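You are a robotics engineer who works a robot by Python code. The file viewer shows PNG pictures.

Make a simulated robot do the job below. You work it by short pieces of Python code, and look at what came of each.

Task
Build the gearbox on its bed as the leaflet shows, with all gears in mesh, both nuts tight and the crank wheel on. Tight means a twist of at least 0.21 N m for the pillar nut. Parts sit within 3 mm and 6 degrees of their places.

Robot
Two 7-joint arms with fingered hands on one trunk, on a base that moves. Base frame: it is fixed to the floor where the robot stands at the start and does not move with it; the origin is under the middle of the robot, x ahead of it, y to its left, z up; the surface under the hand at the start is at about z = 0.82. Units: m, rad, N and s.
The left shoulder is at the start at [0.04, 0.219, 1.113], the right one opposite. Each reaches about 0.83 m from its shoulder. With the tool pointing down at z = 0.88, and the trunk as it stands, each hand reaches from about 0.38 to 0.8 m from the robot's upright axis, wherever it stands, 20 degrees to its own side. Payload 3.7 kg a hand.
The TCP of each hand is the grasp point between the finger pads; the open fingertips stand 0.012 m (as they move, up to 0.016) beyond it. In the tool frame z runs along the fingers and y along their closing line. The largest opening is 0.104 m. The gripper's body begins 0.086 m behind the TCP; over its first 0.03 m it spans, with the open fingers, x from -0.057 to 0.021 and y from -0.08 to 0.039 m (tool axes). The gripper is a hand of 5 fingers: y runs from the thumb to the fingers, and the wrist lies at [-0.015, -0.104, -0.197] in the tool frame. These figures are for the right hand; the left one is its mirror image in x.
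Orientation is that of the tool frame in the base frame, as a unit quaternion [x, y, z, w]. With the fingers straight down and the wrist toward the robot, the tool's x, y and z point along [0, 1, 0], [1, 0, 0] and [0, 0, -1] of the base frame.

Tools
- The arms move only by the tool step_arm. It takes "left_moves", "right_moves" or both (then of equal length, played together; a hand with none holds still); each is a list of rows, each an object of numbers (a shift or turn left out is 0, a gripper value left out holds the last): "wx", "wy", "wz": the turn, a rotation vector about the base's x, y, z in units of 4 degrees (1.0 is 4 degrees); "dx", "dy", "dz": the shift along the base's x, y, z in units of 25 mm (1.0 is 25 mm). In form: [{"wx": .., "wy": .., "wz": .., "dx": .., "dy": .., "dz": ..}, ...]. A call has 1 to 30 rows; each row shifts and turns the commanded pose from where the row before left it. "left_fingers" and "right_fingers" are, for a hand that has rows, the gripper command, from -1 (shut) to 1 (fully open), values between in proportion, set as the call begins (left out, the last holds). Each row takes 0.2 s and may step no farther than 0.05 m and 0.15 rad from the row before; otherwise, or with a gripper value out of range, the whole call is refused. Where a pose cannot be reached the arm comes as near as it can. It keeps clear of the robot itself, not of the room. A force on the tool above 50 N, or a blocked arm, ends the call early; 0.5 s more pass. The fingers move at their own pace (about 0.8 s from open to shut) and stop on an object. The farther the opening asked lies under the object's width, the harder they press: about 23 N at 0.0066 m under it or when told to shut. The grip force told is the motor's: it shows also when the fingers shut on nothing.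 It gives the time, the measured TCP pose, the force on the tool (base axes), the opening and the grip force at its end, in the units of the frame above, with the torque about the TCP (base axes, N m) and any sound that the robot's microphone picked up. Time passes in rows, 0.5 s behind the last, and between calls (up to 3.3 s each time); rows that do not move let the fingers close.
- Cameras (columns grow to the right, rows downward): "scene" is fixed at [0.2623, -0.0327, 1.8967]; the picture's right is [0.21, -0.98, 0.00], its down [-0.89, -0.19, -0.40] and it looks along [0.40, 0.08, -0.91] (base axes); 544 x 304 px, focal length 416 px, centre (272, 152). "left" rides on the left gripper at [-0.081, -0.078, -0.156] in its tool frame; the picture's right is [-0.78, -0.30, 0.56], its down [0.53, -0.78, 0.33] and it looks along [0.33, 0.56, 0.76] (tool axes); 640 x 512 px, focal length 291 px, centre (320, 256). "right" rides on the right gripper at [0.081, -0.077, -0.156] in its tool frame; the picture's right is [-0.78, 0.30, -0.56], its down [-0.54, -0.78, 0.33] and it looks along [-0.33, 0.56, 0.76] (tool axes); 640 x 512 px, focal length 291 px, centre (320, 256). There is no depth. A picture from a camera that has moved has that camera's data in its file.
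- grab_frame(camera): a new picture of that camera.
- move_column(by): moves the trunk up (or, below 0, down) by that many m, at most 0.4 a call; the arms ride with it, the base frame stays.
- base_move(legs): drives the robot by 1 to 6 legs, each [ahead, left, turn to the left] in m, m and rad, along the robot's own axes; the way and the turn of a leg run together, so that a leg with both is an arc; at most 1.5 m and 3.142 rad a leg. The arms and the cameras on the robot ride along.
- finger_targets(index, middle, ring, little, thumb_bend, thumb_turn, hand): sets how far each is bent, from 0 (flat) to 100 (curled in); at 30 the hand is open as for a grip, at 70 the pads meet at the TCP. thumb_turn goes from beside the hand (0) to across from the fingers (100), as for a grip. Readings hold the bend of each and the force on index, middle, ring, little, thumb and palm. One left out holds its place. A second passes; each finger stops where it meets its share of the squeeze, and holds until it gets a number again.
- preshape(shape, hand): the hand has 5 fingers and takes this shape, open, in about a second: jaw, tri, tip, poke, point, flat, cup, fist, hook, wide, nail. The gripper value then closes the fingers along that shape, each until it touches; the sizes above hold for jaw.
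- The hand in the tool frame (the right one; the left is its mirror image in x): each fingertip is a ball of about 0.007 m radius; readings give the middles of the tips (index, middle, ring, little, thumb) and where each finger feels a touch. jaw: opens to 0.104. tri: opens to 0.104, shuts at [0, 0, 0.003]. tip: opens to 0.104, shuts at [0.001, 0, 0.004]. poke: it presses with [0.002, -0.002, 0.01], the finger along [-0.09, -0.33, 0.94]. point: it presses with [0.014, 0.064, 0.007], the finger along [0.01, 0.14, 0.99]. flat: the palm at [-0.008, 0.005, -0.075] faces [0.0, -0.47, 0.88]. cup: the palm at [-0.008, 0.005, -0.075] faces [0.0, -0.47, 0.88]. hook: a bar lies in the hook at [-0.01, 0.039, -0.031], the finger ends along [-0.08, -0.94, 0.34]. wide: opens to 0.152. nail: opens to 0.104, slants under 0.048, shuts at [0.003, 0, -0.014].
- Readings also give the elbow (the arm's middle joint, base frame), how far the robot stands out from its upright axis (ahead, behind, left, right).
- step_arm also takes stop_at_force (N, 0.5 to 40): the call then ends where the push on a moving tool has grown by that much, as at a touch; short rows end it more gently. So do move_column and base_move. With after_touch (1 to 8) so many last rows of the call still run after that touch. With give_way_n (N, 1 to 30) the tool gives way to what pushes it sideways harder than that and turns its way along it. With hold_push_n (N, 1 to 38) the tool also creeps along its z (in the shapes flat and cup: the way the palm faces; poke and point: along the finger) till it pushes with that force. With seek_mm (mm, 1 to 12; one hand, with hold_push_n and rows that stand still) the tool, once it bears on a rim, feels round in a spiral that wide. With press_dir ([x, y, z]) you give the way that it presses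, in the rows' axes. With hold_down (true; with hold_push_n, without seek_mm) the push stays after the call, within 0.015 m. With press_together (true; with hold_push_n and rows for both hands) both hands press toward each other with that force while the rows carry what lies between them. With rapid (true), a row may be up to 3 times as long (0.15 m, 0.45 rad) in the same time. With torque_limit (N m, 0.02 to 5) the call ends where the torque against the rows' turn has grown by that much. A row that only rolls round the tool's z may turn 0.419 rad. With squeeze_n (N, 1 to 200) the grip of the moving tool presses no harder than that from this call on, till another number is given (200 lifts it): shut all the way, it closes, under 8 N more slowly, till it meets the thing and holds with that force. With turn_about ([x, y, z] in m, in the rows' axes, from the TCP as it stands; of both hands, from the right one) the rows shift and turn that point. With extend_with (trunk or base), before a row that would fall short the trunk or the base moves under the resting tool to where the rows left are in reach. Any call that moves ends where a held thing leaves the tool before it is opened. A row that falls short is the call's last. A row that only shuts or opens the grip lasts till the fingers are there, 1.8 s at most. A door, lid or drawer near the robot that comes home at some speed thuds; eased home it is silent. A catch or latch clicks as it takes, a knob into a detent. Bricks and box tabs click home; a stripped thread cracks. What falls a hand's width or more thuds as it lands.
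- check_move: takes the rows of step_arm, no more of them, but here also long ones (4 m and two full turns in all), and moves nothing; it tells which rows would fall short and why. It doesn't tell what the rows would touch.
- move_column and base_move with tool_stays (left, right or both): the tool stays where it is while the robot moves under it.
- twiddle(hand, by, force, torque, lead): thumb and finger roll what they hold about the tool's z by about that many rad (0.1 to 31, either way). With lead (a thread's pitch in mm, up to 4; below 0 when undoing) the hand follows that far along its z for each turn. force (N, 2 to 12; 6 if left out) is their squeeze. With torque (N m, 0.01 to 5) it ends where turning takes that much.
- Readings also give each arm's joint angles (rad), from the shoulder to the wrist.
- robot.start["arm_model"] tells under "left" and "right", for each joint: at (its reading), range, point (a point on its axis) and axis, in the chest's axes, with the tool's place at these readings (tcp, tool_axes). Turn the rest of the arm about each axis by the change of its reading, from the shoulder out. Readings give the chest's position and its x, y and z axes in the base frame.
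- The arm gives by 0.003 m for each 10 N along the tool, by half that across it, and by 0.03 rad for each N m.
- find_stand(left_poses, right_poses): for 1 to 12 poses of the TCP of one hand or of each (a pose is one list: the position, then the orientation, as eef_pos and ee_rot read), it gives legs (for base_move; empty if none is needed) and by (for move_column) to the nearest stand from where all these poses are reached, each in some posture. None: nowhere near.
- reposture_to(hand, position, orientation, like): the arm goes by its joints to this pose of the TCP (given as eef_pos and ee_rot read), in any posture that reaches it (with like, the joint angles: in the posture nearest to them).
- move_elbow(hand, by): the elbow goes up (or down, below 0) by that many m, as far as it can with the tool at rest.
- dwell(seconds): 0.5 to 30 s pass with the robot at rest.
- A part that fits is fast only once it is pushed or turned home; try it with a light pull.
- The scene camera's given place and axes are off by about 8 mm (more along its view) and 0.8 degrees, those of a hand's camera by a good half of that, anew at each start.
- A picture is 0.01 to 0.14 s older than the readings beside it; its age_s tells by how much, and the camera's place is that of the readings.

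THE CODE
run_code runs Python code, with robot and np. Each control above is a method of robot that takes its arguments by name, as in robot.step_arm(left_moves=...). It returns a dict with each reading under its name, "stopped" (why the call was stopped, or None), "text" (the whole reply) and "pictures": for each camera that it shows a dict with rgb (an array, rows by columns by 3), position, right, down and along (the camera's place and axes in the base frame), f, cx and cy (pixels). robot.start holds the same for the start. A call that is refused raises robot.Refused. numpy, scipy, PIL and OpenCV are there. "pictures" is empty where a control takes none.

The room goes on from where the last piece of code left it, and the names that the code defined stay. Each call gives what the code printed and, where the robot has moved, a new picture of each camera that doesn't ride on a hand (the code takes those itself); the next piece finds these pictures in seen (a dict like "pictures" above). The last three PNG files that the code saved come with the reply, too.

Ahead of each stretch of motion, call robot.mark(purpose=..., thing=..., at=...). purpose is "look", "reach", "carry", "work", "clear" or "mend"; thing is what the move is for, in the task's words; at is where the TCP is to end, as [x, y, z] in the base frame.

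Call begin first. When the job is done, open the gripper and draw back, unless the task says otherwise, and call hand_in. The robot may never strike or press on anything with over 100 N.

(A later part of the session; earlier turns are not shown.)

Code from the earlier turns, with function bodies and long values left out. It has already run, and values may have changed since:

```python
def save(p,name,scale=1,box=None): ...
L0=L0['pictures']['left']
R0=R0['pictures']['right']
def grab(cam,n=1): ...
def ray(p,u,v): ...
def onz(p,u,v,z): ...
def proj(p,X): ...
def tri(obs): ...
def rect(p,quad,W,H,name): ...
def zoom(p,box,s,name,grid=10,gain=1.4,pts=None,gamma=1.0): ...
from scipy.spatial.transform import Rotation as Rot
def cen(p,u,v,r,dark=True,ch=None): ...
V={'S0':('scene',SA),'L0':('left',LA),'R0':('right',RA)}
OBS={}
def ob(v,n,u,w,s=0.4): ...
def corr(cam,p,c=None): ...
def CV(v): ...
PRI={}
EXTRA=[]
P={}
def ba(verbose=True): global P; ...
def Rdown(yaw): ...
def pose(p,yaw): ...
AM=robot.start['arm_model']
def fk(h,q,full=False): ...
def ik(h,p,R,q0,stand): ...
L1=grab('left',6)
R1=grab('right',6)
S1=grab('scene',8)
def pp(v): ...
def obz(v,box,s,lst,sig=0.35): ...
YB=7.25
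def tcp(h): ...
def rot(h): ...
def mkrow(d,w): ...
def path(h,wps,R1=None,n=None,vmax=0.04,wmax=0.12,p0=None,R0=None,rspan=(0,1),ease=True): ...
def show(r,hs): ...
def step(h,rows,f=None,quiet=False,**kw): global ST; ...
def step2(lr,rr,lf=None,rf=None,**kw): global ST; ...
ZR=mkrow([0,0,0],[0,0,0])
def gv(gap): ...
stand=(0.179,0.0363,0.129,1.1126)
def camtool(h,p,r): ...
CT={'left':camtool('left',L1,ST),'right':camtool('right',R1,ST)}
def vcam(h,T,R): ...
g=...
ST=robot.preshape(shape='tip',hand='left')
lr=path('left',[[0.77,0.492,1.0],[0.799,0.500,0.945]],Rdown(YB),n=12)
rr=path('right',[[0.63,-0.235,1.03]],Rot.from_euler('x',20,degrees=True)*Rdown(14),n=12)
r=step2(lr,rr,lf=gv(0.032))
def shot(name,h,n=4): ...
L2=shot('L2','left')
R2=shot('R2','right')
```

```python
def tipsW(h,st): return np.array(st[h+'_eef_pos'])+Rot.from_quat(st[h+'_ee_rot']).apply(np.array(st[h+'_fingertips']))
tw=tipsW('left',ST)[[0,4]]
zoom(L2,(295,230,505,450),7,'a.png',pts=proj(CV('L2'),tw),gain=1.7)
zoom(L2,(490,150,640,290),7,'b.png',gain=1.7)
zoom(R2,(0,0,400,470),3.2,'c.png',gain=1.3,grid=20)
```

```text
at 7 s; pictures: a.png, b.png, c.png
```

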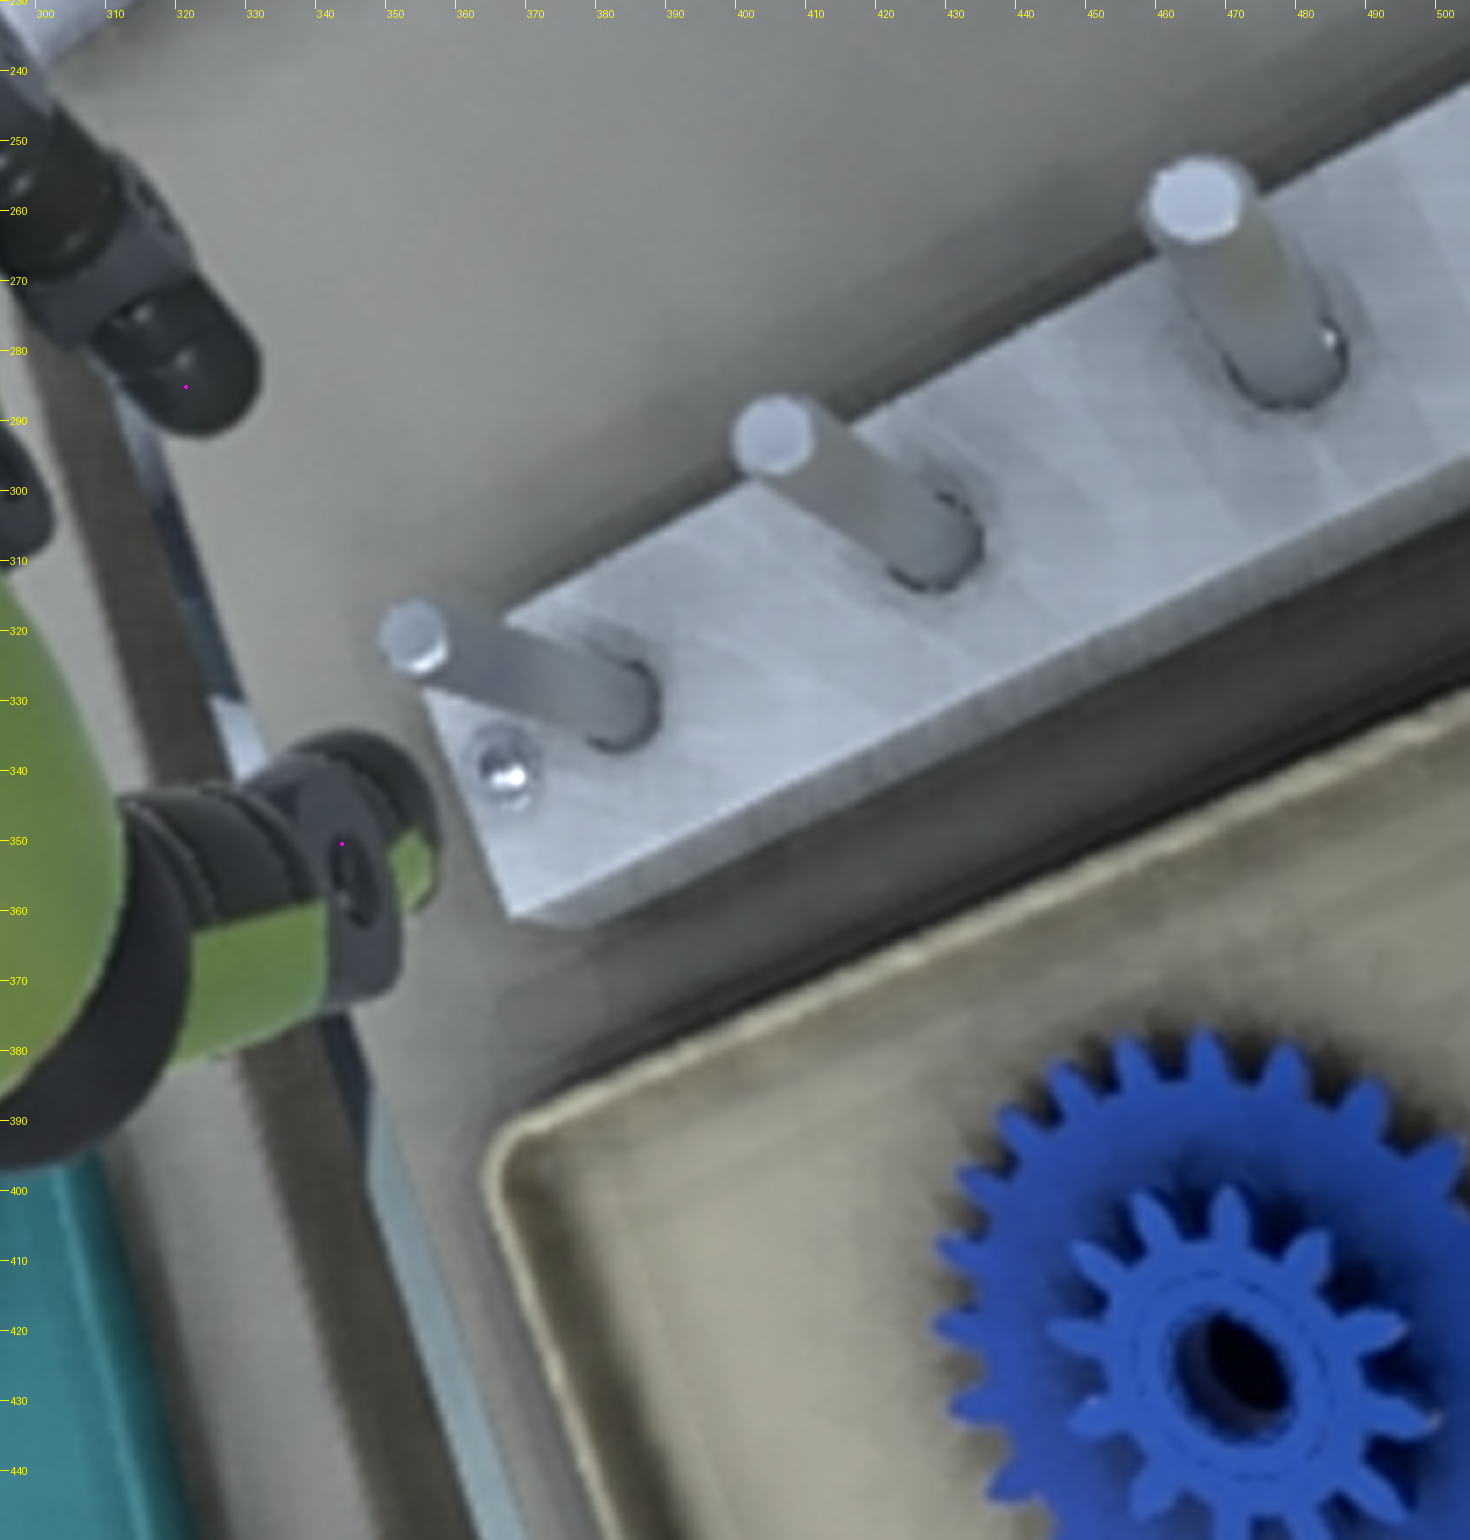

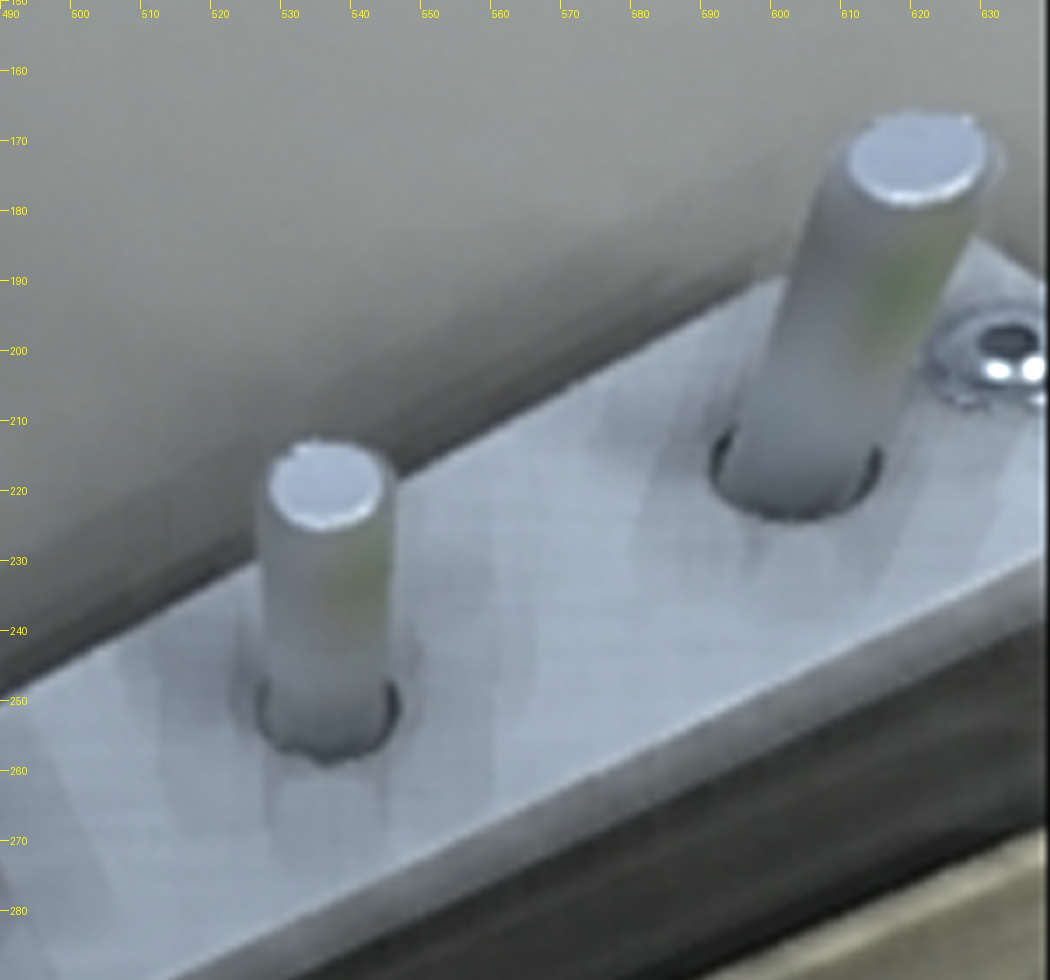

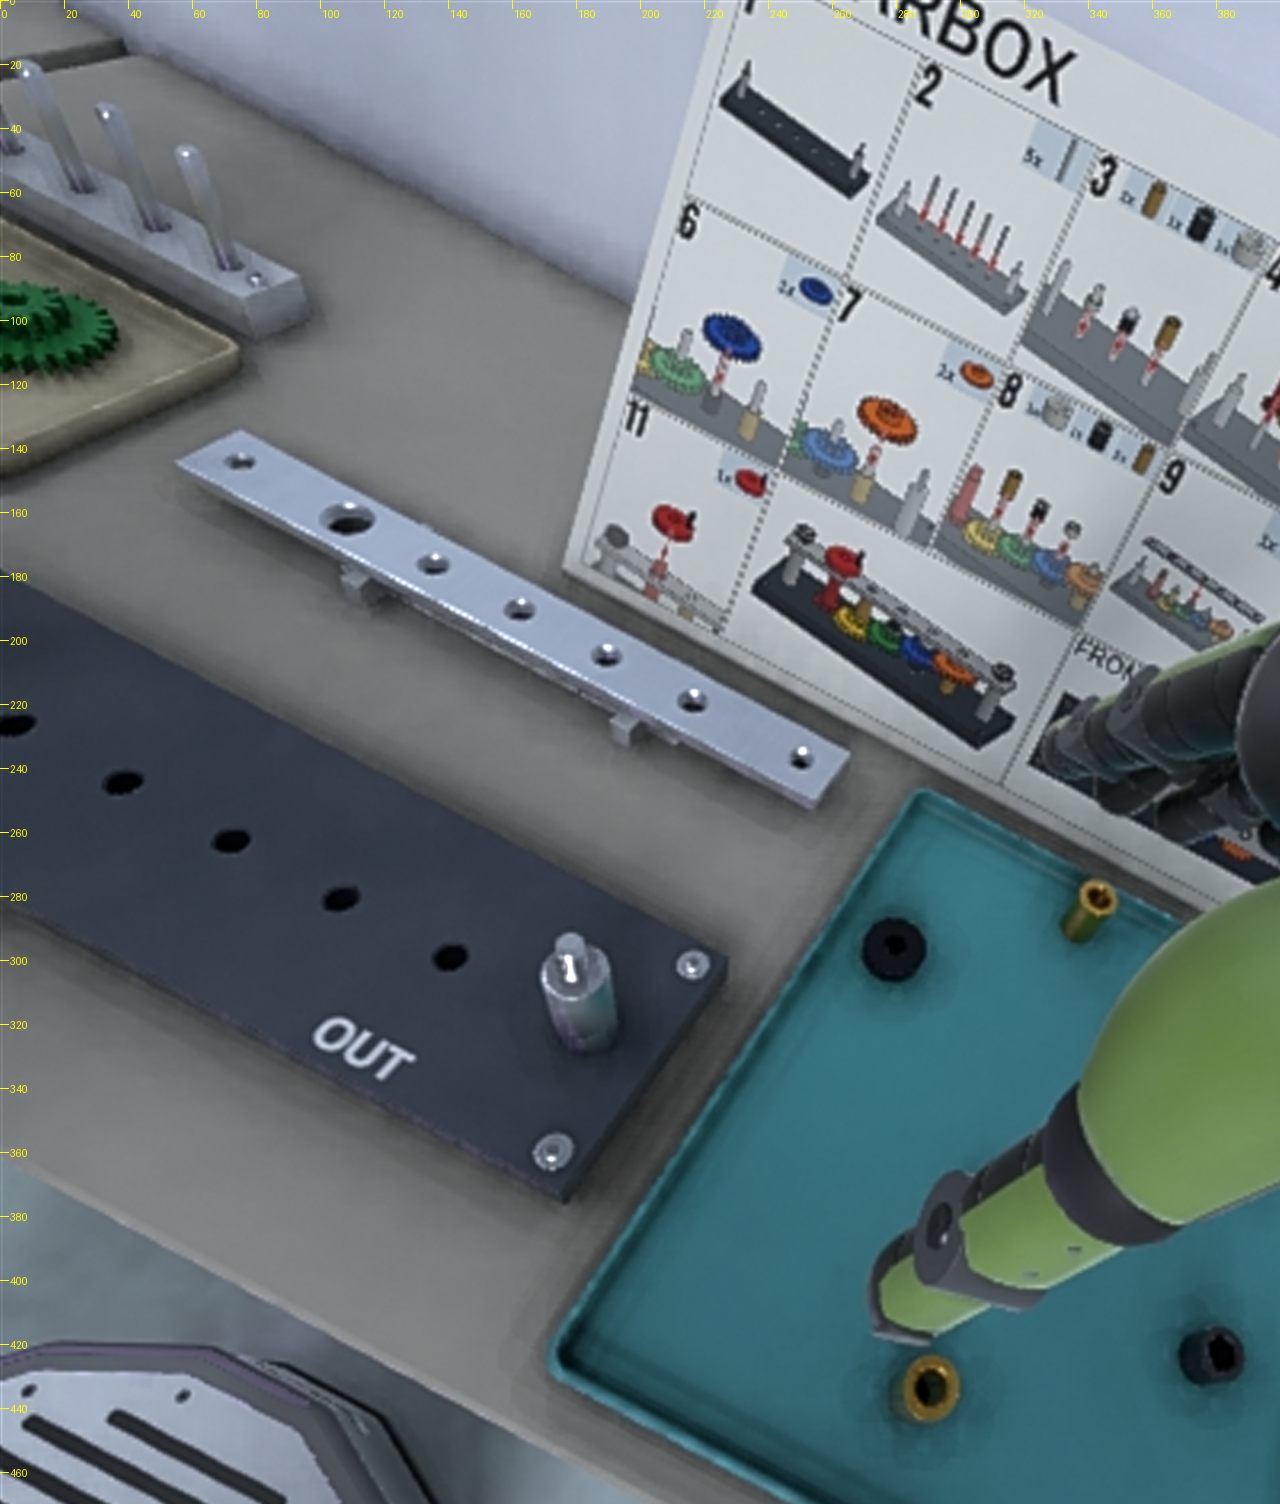

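```python
obz('L2',(295,230),7,[('r1',414,638),('r2',774,435),('r3',1196,200),('blue',1236,1376),('k1',617,705),('k2',932,540),('k3',1286,355),('fi2',190,365),('ft2',352,818)])
obz('L2',(490,150),7,[('r4',326,486),('r5',916,159),('k4',328,708),('k5',796,467),('rs',1009,345)])
obz('L1',(325,135),5,[('k1',122,489),('k2',224,420),('k3',333,346),('k4',450,268),('k5',573,185)],0.5)
obz('R1',(0,85),8,[('k5',433,567),('k4',119,378)],0.5)
obz('R2',(0,0),3.2,[('r5',188,151),('r4',108,108),('r3',30,67),('bc1',241,430),('bc2',176,464),('b0',239,459),('b1',347,517),('b2',432,562),('b3',519,607),('b4',606,653),('b5',692,698),('b6',802,756),('bs3',692,965),('bs4',552,1151),('p2',570,943),('nutB',896,944),('brassA',1098,898),('brassB',931,1386),('blackB',1221,1352)],0.45)
obz('S0',(200,115),6,[('brassB',1185,597),('blackB',1397,495)])
obz('S0',(200,120),8,[('bs3',1110,467),('bs4',1107,702),('b6',1064,162),('nutB',1303,346)])
ob('S0','h3',*cen(S1,276,188.7,3),0.2)
del OBS[('S0','p1')]
for n,a,b in [('h2',123,782),('h3',231,840),('h4',341,898),('h5',450,957)]: ob('R2',n,*cen(R2,a/3.2,b/3.2,8),0.25)
PRI['fi2']=(tw[0],0.0007);PRI['ft2']=(tw[1],0.0007)
EXTRA.append(lambda g:[(g(n)[2]-g('k5')[2])/0.0002 for n in ['k1','k2','k3','k4']]+[(g('r1')[2]-g('r5')[2])/0.0003,(g('blue')[2]-g('green')[2])/0.0003])
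EXTRA.append(lambda g:[(np.linalg.norm(g('h1')-g('h5'))-0.18)/0.0002])
V.pop('S1',None)
ba();print(tw)
```

```text
rms 0.2 []
scene [ 0.0039  0.0057  0.0143 -0.0091 -0.0061  0.0133]
left [-0.0034  0.      0.0048 -0.0016 -0.0112 -0.0029]
right [-0.0023  0.0019  0.0025 -0.0048  0.0001  0.0009]
b0 [0.7303 0.1969 0.8441]
b1 [0.7375 0.1409 0.8441]
b2 [0.7429 0.096  0.8447]
b3 [0.7487 0.0511 0.8445]
b4 [0.7542 0.0062 0.8447]
b5 [ 0.7599 -0.0386  0.8448]
b6 [ 0.7677 -0.0952  0.8434]
bc1 [0.7449 0.2157 0.8425]
bc2 [0.7115 0.2114 0.8417]
blackA [ 0.7337 -0.3593  0.843 ]
blackB [ 0.6586 -0.3743  0.8322]
blue [0.719  0.463  0.8451]
brassA [ 0.7872 -0.2447  0.8538]
brassB [ 0.5893 -0.2826  0.8522]
bs1 [0.6194 0.1996 0.8422]
bs2 [0.5397 0.19   0.8434]
bs3 [ 0.6605 -0.1257  0.8411]
bs4 [ 0.5811 -0.1357  0.8415]
crank [0.5445 0.4809 0.8413]
fi2 [0.8212 0.5012 0.9424]
ft2 [0.775  0.4943 0.944 ]
green [0.7325 0.3419 0.8452]
h1 [0.589  0.1215 0.8407]
h2 [0.5946 0.0767 0.8408]
h3 [0.6002 0.0319 0.8407]
h4 [ 0.6059 -0.013   0.8407]
h5 [ 0.6116 -0.0575  0.8406]
k1 [0.8022 0.5047 0.8448]
k2 [0.808  0.4599 0.8448]
k3 [0.8137 0.4155 0.8448]
k4 [0.8189 0.371  0.8448]
k5 [0.8244 0.3267 0.8448]
nutA [ 0.7359 -0.3063  0.8374]
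nutB [ 0.7179 -0.1831  0.839 ]
orange [0.5702 0.3972 0.8468]
p2 [ 0.6192 -0.1137  0.9094]
r1 [0.802  0.505  0.8996]
r2 [0.8079 0.4605 0.8996]
r3 [0.8138 0.4157 0.8995]
r4 [0.8193 0.3711 0.8997]
r5 [0.8249 0.3266 0.8996]
red [0.6377 0.4823 0.8979]
rs [0.8269 0.3086 0.8456]
whiteA [ 0.6531 -0.2706  0.8341]
whiteB [ 0.6938 -0.3286  0.8326]
yellow [0.6289 0.3118 0.8453]
[[0.82124693 0.50148726 0.94259984]
 [0.77450412 0.49496847 0.94420433]]
at 7 s; pictures: none, as the robot has not moved
```

```python
T=np.array([0.8020,0.5052,0.892])
robot.mark(purpose='reach',thing='shaft',at=T.tolist())
r=step('left',path('left',[[T[0],T[1],0.92],T],Rdown(YB),n=4))
def totool(h,X,st=None):
    st=ST if st is None else st
    return Rot.from_quat(st[h+'_ee_rot']).inv().apply(np.array(X)-np.array(st[h+'_eef_pos']))
L3=shot('L3','left');print(camtool('left',L3,ST)[0],ST['left_fingertips'])
tw=tipsW('left',ST)[[0,4]]
zoom(L3,(290,250,480,400),7,'a.png',pts=np.r_[proj(CV('L3'),tw),pp('L3')],gain=1.7)
```

```text
t=8.1 stopped=None
 left p=[0.8014, 0.507, 0.8899] rpy=[-0.02 -0.32  6.89] F=[-0.4, -0.5, -0.2] T=[0.02, -0.05, -0.02] gap=0.0327 grip=0.1 ff=[0.1, 0.1, 0.0, 0.0, 0.1, 0.0] q=[ 1.22  0.68 -0.82  0.91  0.98 -1.13  0.06]
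  >> left joints allow a turn about the tool's z of: [0.524, -1.396]
[-0.08146977 -0.0763618  -0.15430613] [[0.0003, 0.0231, 0.0045], [0.0083, -0.0042, -0.0467], [0.0248, -0.0066, -0.0544], [0.0369, -0.0076, -0.0612], [-0.0001, -0.0241, 0.0031]]
at 8 s; pictures: scene, a.png
```

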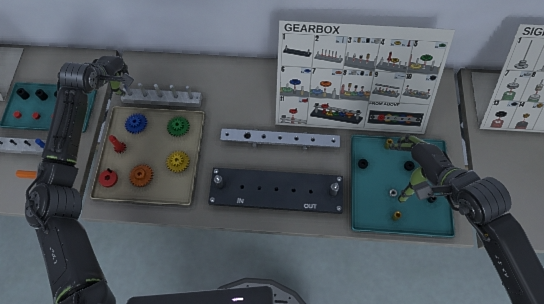

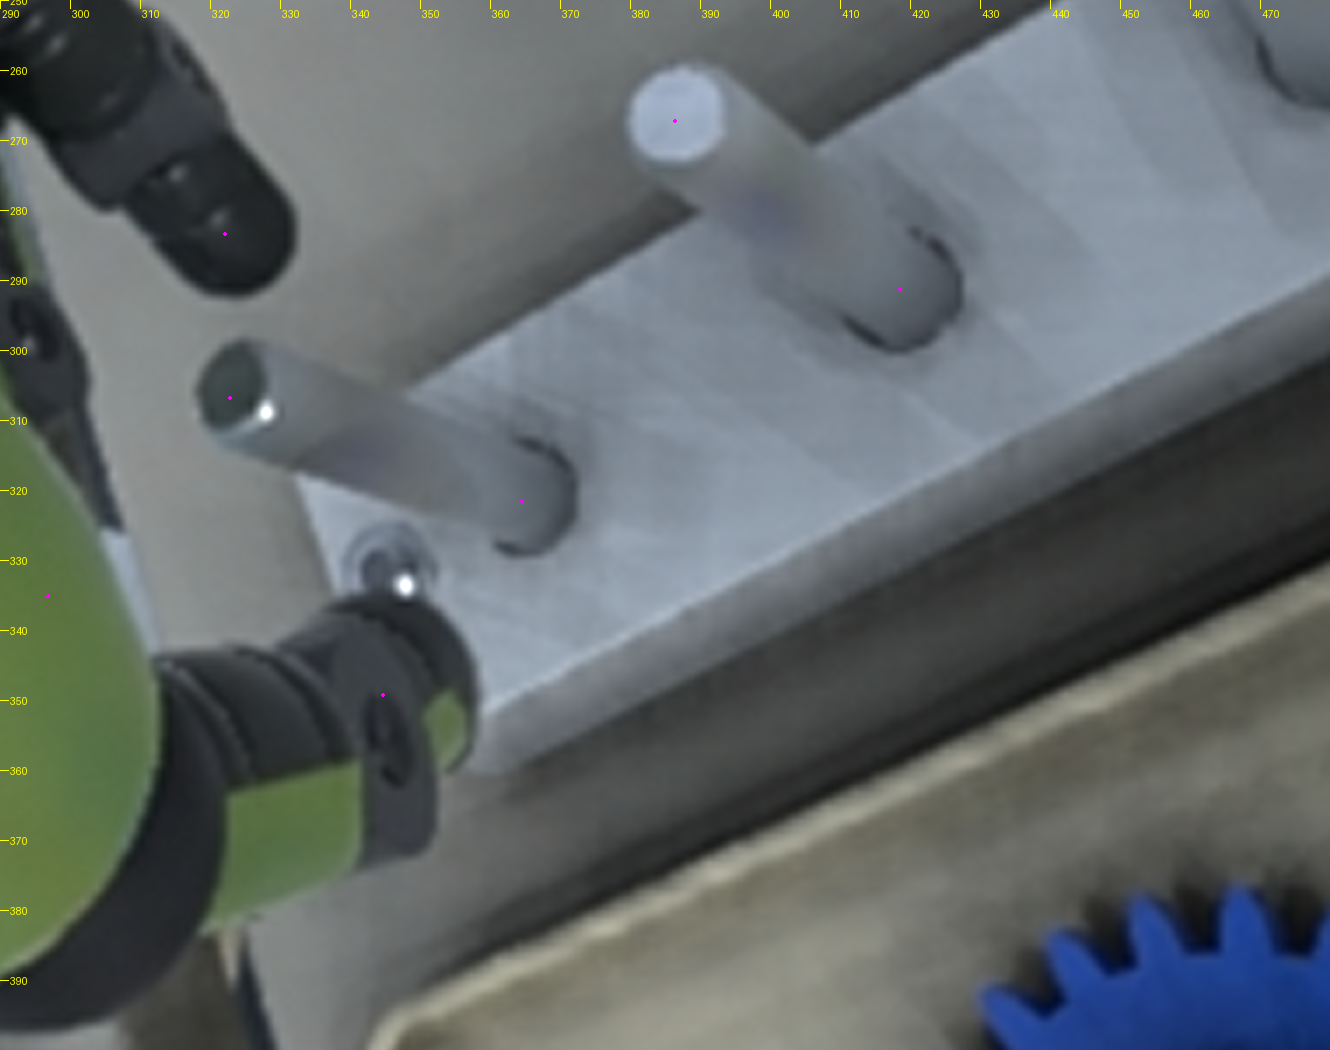

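```python
CMD={'left':[np.array([0.8026,0.507,0.8898]),Rot.from_euler('xyz',[0.07,-0.25,-0.21],degrees=True)*Rdown(YB)],'right':[np.array([0.63,-0.235,1.03]),Rot.from_euler('x',20,degrees=True)*Rdown(14)]}
def apply_rows(h,rows):
    for w in rows:
        CMD[h][0]=CMD[h][0]+0.025*np.array([w['dx'],w['dy'],w['dz']])
        CMD[h][1]=Rot.from_rotvec(np.radians(4*np.array([w['wx'],w['wy'],w['wz']])))*CMD[h][1]
def cpath(h,wps,R1=None,**kw): return path(h,wps,R1,p0=CMD[h][0],R0=CMD[h][1],**kw)
def sync(h): CMD[h]=[tcp(h),rot(h)]
def do(h,rows,f=None,**kw):
    r=step(h,rows,f,**kw)
    if r['stopped'] or any(k in kw for k in ['hold_push_n','give_way_n','seek_mm']): sync(h)
    else: apply_rows(h,rows)
    if not kw.get('quiet'): print('  err',((tcp(h)-CMD[h][0])*1000).round(1))
    return r
def go(h,wps,R1=None,f=None,n=None,vmax=0.04,rspan=(0,1),ease=True,**kw): return do(h,cpath(h,wps,R1,n=n,vmax=vmax,rspan=rspan,ease=ease),f,**kw)
robot.mark(purpose='reach',thing='shaft',at=[0.8024,0.5052,0.8898])
r=do('left',cpath('left',[[0.8026,0.5052,0.8898]],Rdown(YB),n=1)+[ZR]*2,-1,squeeze_n=14)
print(ST['left_fingertips'])
L4=shot('L4','left');print(camtool('left',L4,ST)[0])
tw=tipsW('left',ST)[[0,4]]
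zoom(L4,(290,250,480,400),7,'a.png',pts=np.r_[proj(CV('L4'),tw),pp('L4')],gain=1.7)
```

```text
t=9.2 stopped=None
 left p=[0.8025, 0.5044, 0.8898] rpy=[-0.02 -0.32  7.38] F=[0.8, 0.3, -0.2] T=[0.01, 0.03, 0.01] gap=0.0124 grip=0.0 ff=[0.1, 0.0, 0.0, 0.1, 0.1, 0.0] q=[ 1.22  0.67 -0.82  0.92  0.97 -1.14  0.08]
  >> left_mean force: [0.22, 0.37, -0.22]
  >> right_mean force: [0.01, -0.38, 0.18]
  >> left joints allow a turn about the tool's z of: [0.524, -1.396]
  err [-0.1 -0.8  0. ]
[[-0.0006, 0.013, 0.0043], [0.0083, -0.0042, -0.0467], [0.0248, -0.0066, -0.0544], [0.0369, -0.0076, -0.0612], [0.0003, -0.012, 0.0018]]
[-0.08207086 -0.07670243 -0.15520568]
at 9 s; pictures: scene, a.png
```

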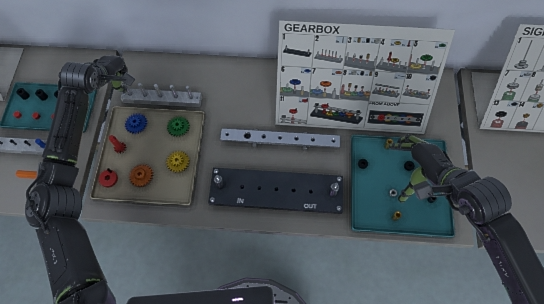

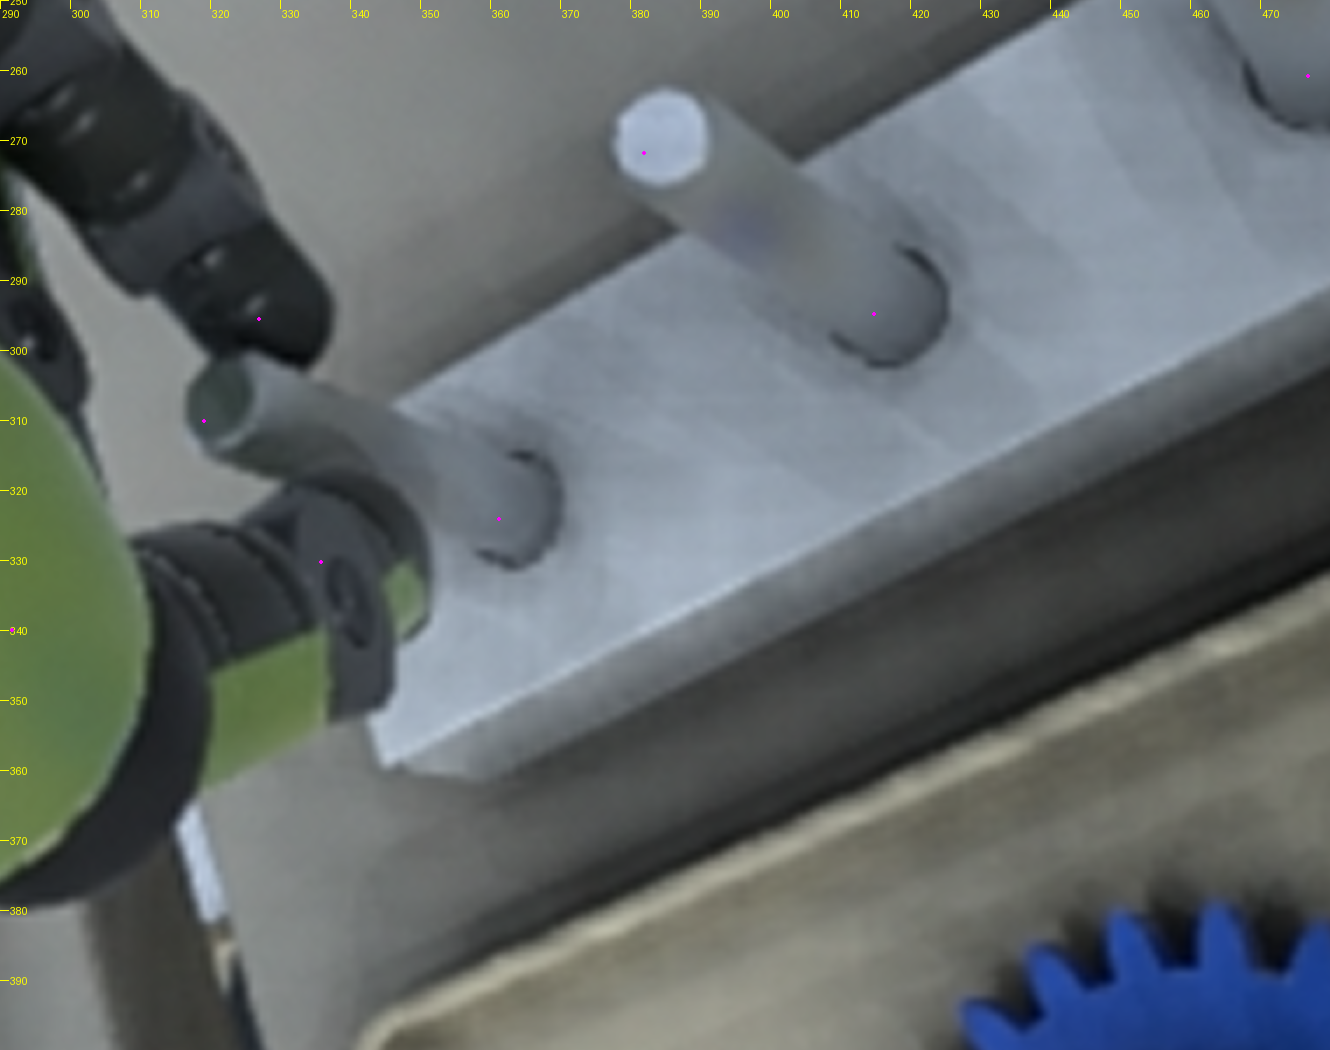

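```python
r=do('left',[ZR],-1)
print(ST['left_fingertips'])
L4=shot('L4','left');print(camtool('left',L4,ST)[0])
tw=tipsW('left',ST)[[0,4]]
zoom(L4,(290,250,480,400),7,'a.png',pts=np.r_[proj(CV('L4'),tw),pp('L4')],gain=1.7)
```

```text
t=10.0 stopped=None
 left p=[0.8026, 0.5044, 0.8895] rpy=[ 0.07 -0.25  7.38] F=[0.6, -0.4, -0.9] T=[0.0, -0.02, 0.01] gap=0.0082 grip=13.7 ff=[12.1, 0.0, 0.0, 0.0, 11.8, 0.1] q=[ 1.22  0.67 -0.82  0.92  0.97 -1.14  0.08]
  >> left_mean force: [-0.31, -0.34, 0.56]
  >> left_touch: [[-0.001, 0.0064, 0.0028], -, -, -, [-0.0007, -0.0036, 0.0021]]
  >> right_mean force: [0.02, 0.01, 0.05]
  >> left joints allow a turn about the tool's z of: [0.524, -1.396]
  err [ 0.  -0.8 -0.3]
[[-0.0002, 0.0101, 0.0039], [0.0088, -0.0028, -0.0497], [0.025, -0.0069, -0.0595], [0.0353, -0.0081, -0.0639], [-0.0001, -0.0093, 0.0026]]
[-0.08183794 -0.07690707 -0.1552274 ]
at 10 s; pictures: scene, a.png
```

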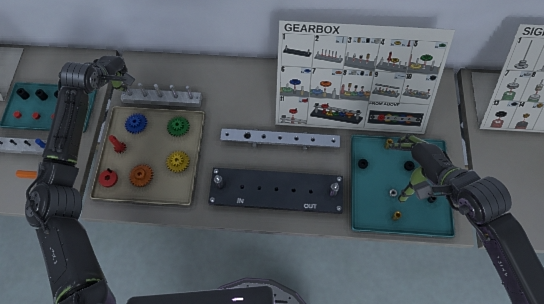

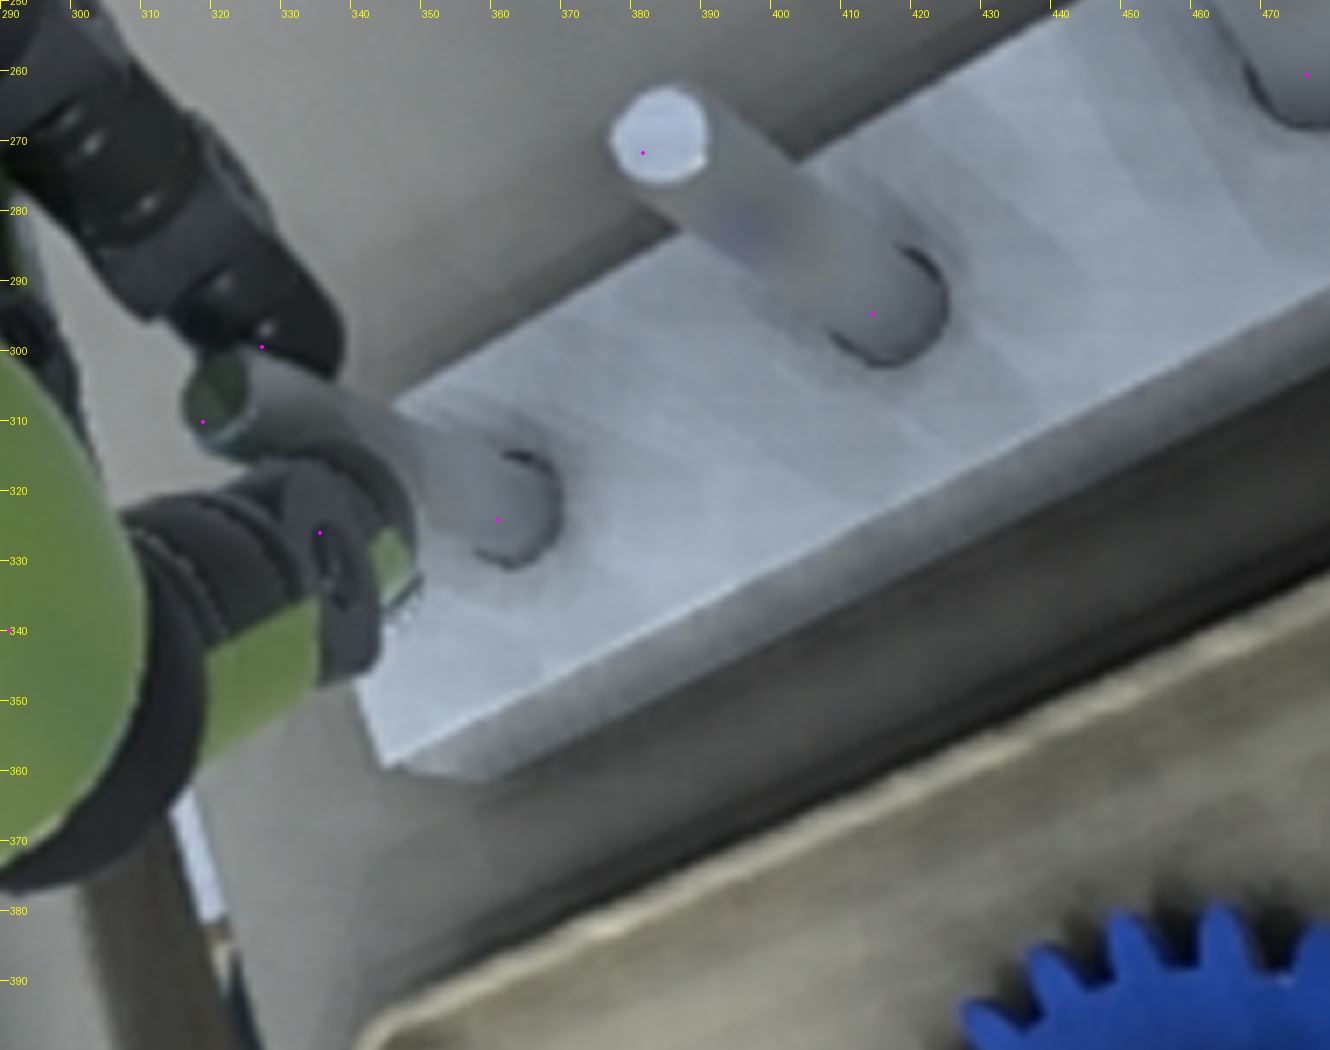

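```python
h=P['h5'];c=CMD['left'][0].copy()
T=np.array([h[0],h[1],0.925])
rows=cpath('left',[c+[0,0,0.04]],n=3,ease=False)
rows2=path('left',[c+[-0.015,-0.01,0.085],[0.74,0.38,1.0],[0.63,0.02,0.975],T],Rdown(YB),p0=c+[0,0,0.04],R0=CMD['left'][1],vmax=0.045)
print(len(rows2),robot.check_move(left_moves=rows+rows2)['text'])
robot.mark(purpose='carry',thing='shaft',at=T.tolist())
r=do('left',rows+rows2)
L5=shot('L5','left');R5=shot('R5','right');print(camtool('left',L5,ST)[0])
zoom(L5,(0,0,640,512),2.2,'l.png',pts=pp('L5'),grid=50)
zoom(L5,(300,270,420,370),10,'a.png',pts=pp('L5'),gain=1.7)
zoom(R5,(40,170,220,340),7,'b.png',pts=pp('R5'),gain=1.7)
```

```text
20 every row is in reach
left fingertips at the last pose, as now bent (base frame): [[0.622, -0.059, 0.921], [0.608, -0.05, 0.976], [0.602, -0.035, 0.985], [0.599, -0.024, 0.99], [0.603, -0.06, 0.923]]
t=15.2 stopped=None
 left p=[0.6121, -0.0612, 0.9246] rpy=[0.17 0.15 7.54] F=[0.0, -0.1, -0.5] T=[-0.03, 0.03, -0.03] gap=0.0069 grip=13.9 ff=[12.2, 0.0, 0.1, 0.1, 12.1, 0.1] q=[ 1.62 -0.13 -1.58  1.64  0.99 -1.67  1.74]
  >> left_touch: [[-0.0012, 0.006, 0.0041], -, -, -, [0.0005, -0.0035, 0.0012]]
  >> left joints allow a turn about the tool's z of: [2.793, -0.698]
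  err [ 0.5 -3.7 -0.4]
[-0.08042942 -0.07890667 -0.15543518]
at 15 s; pictures: scene, l.png, a.png, b.png
```

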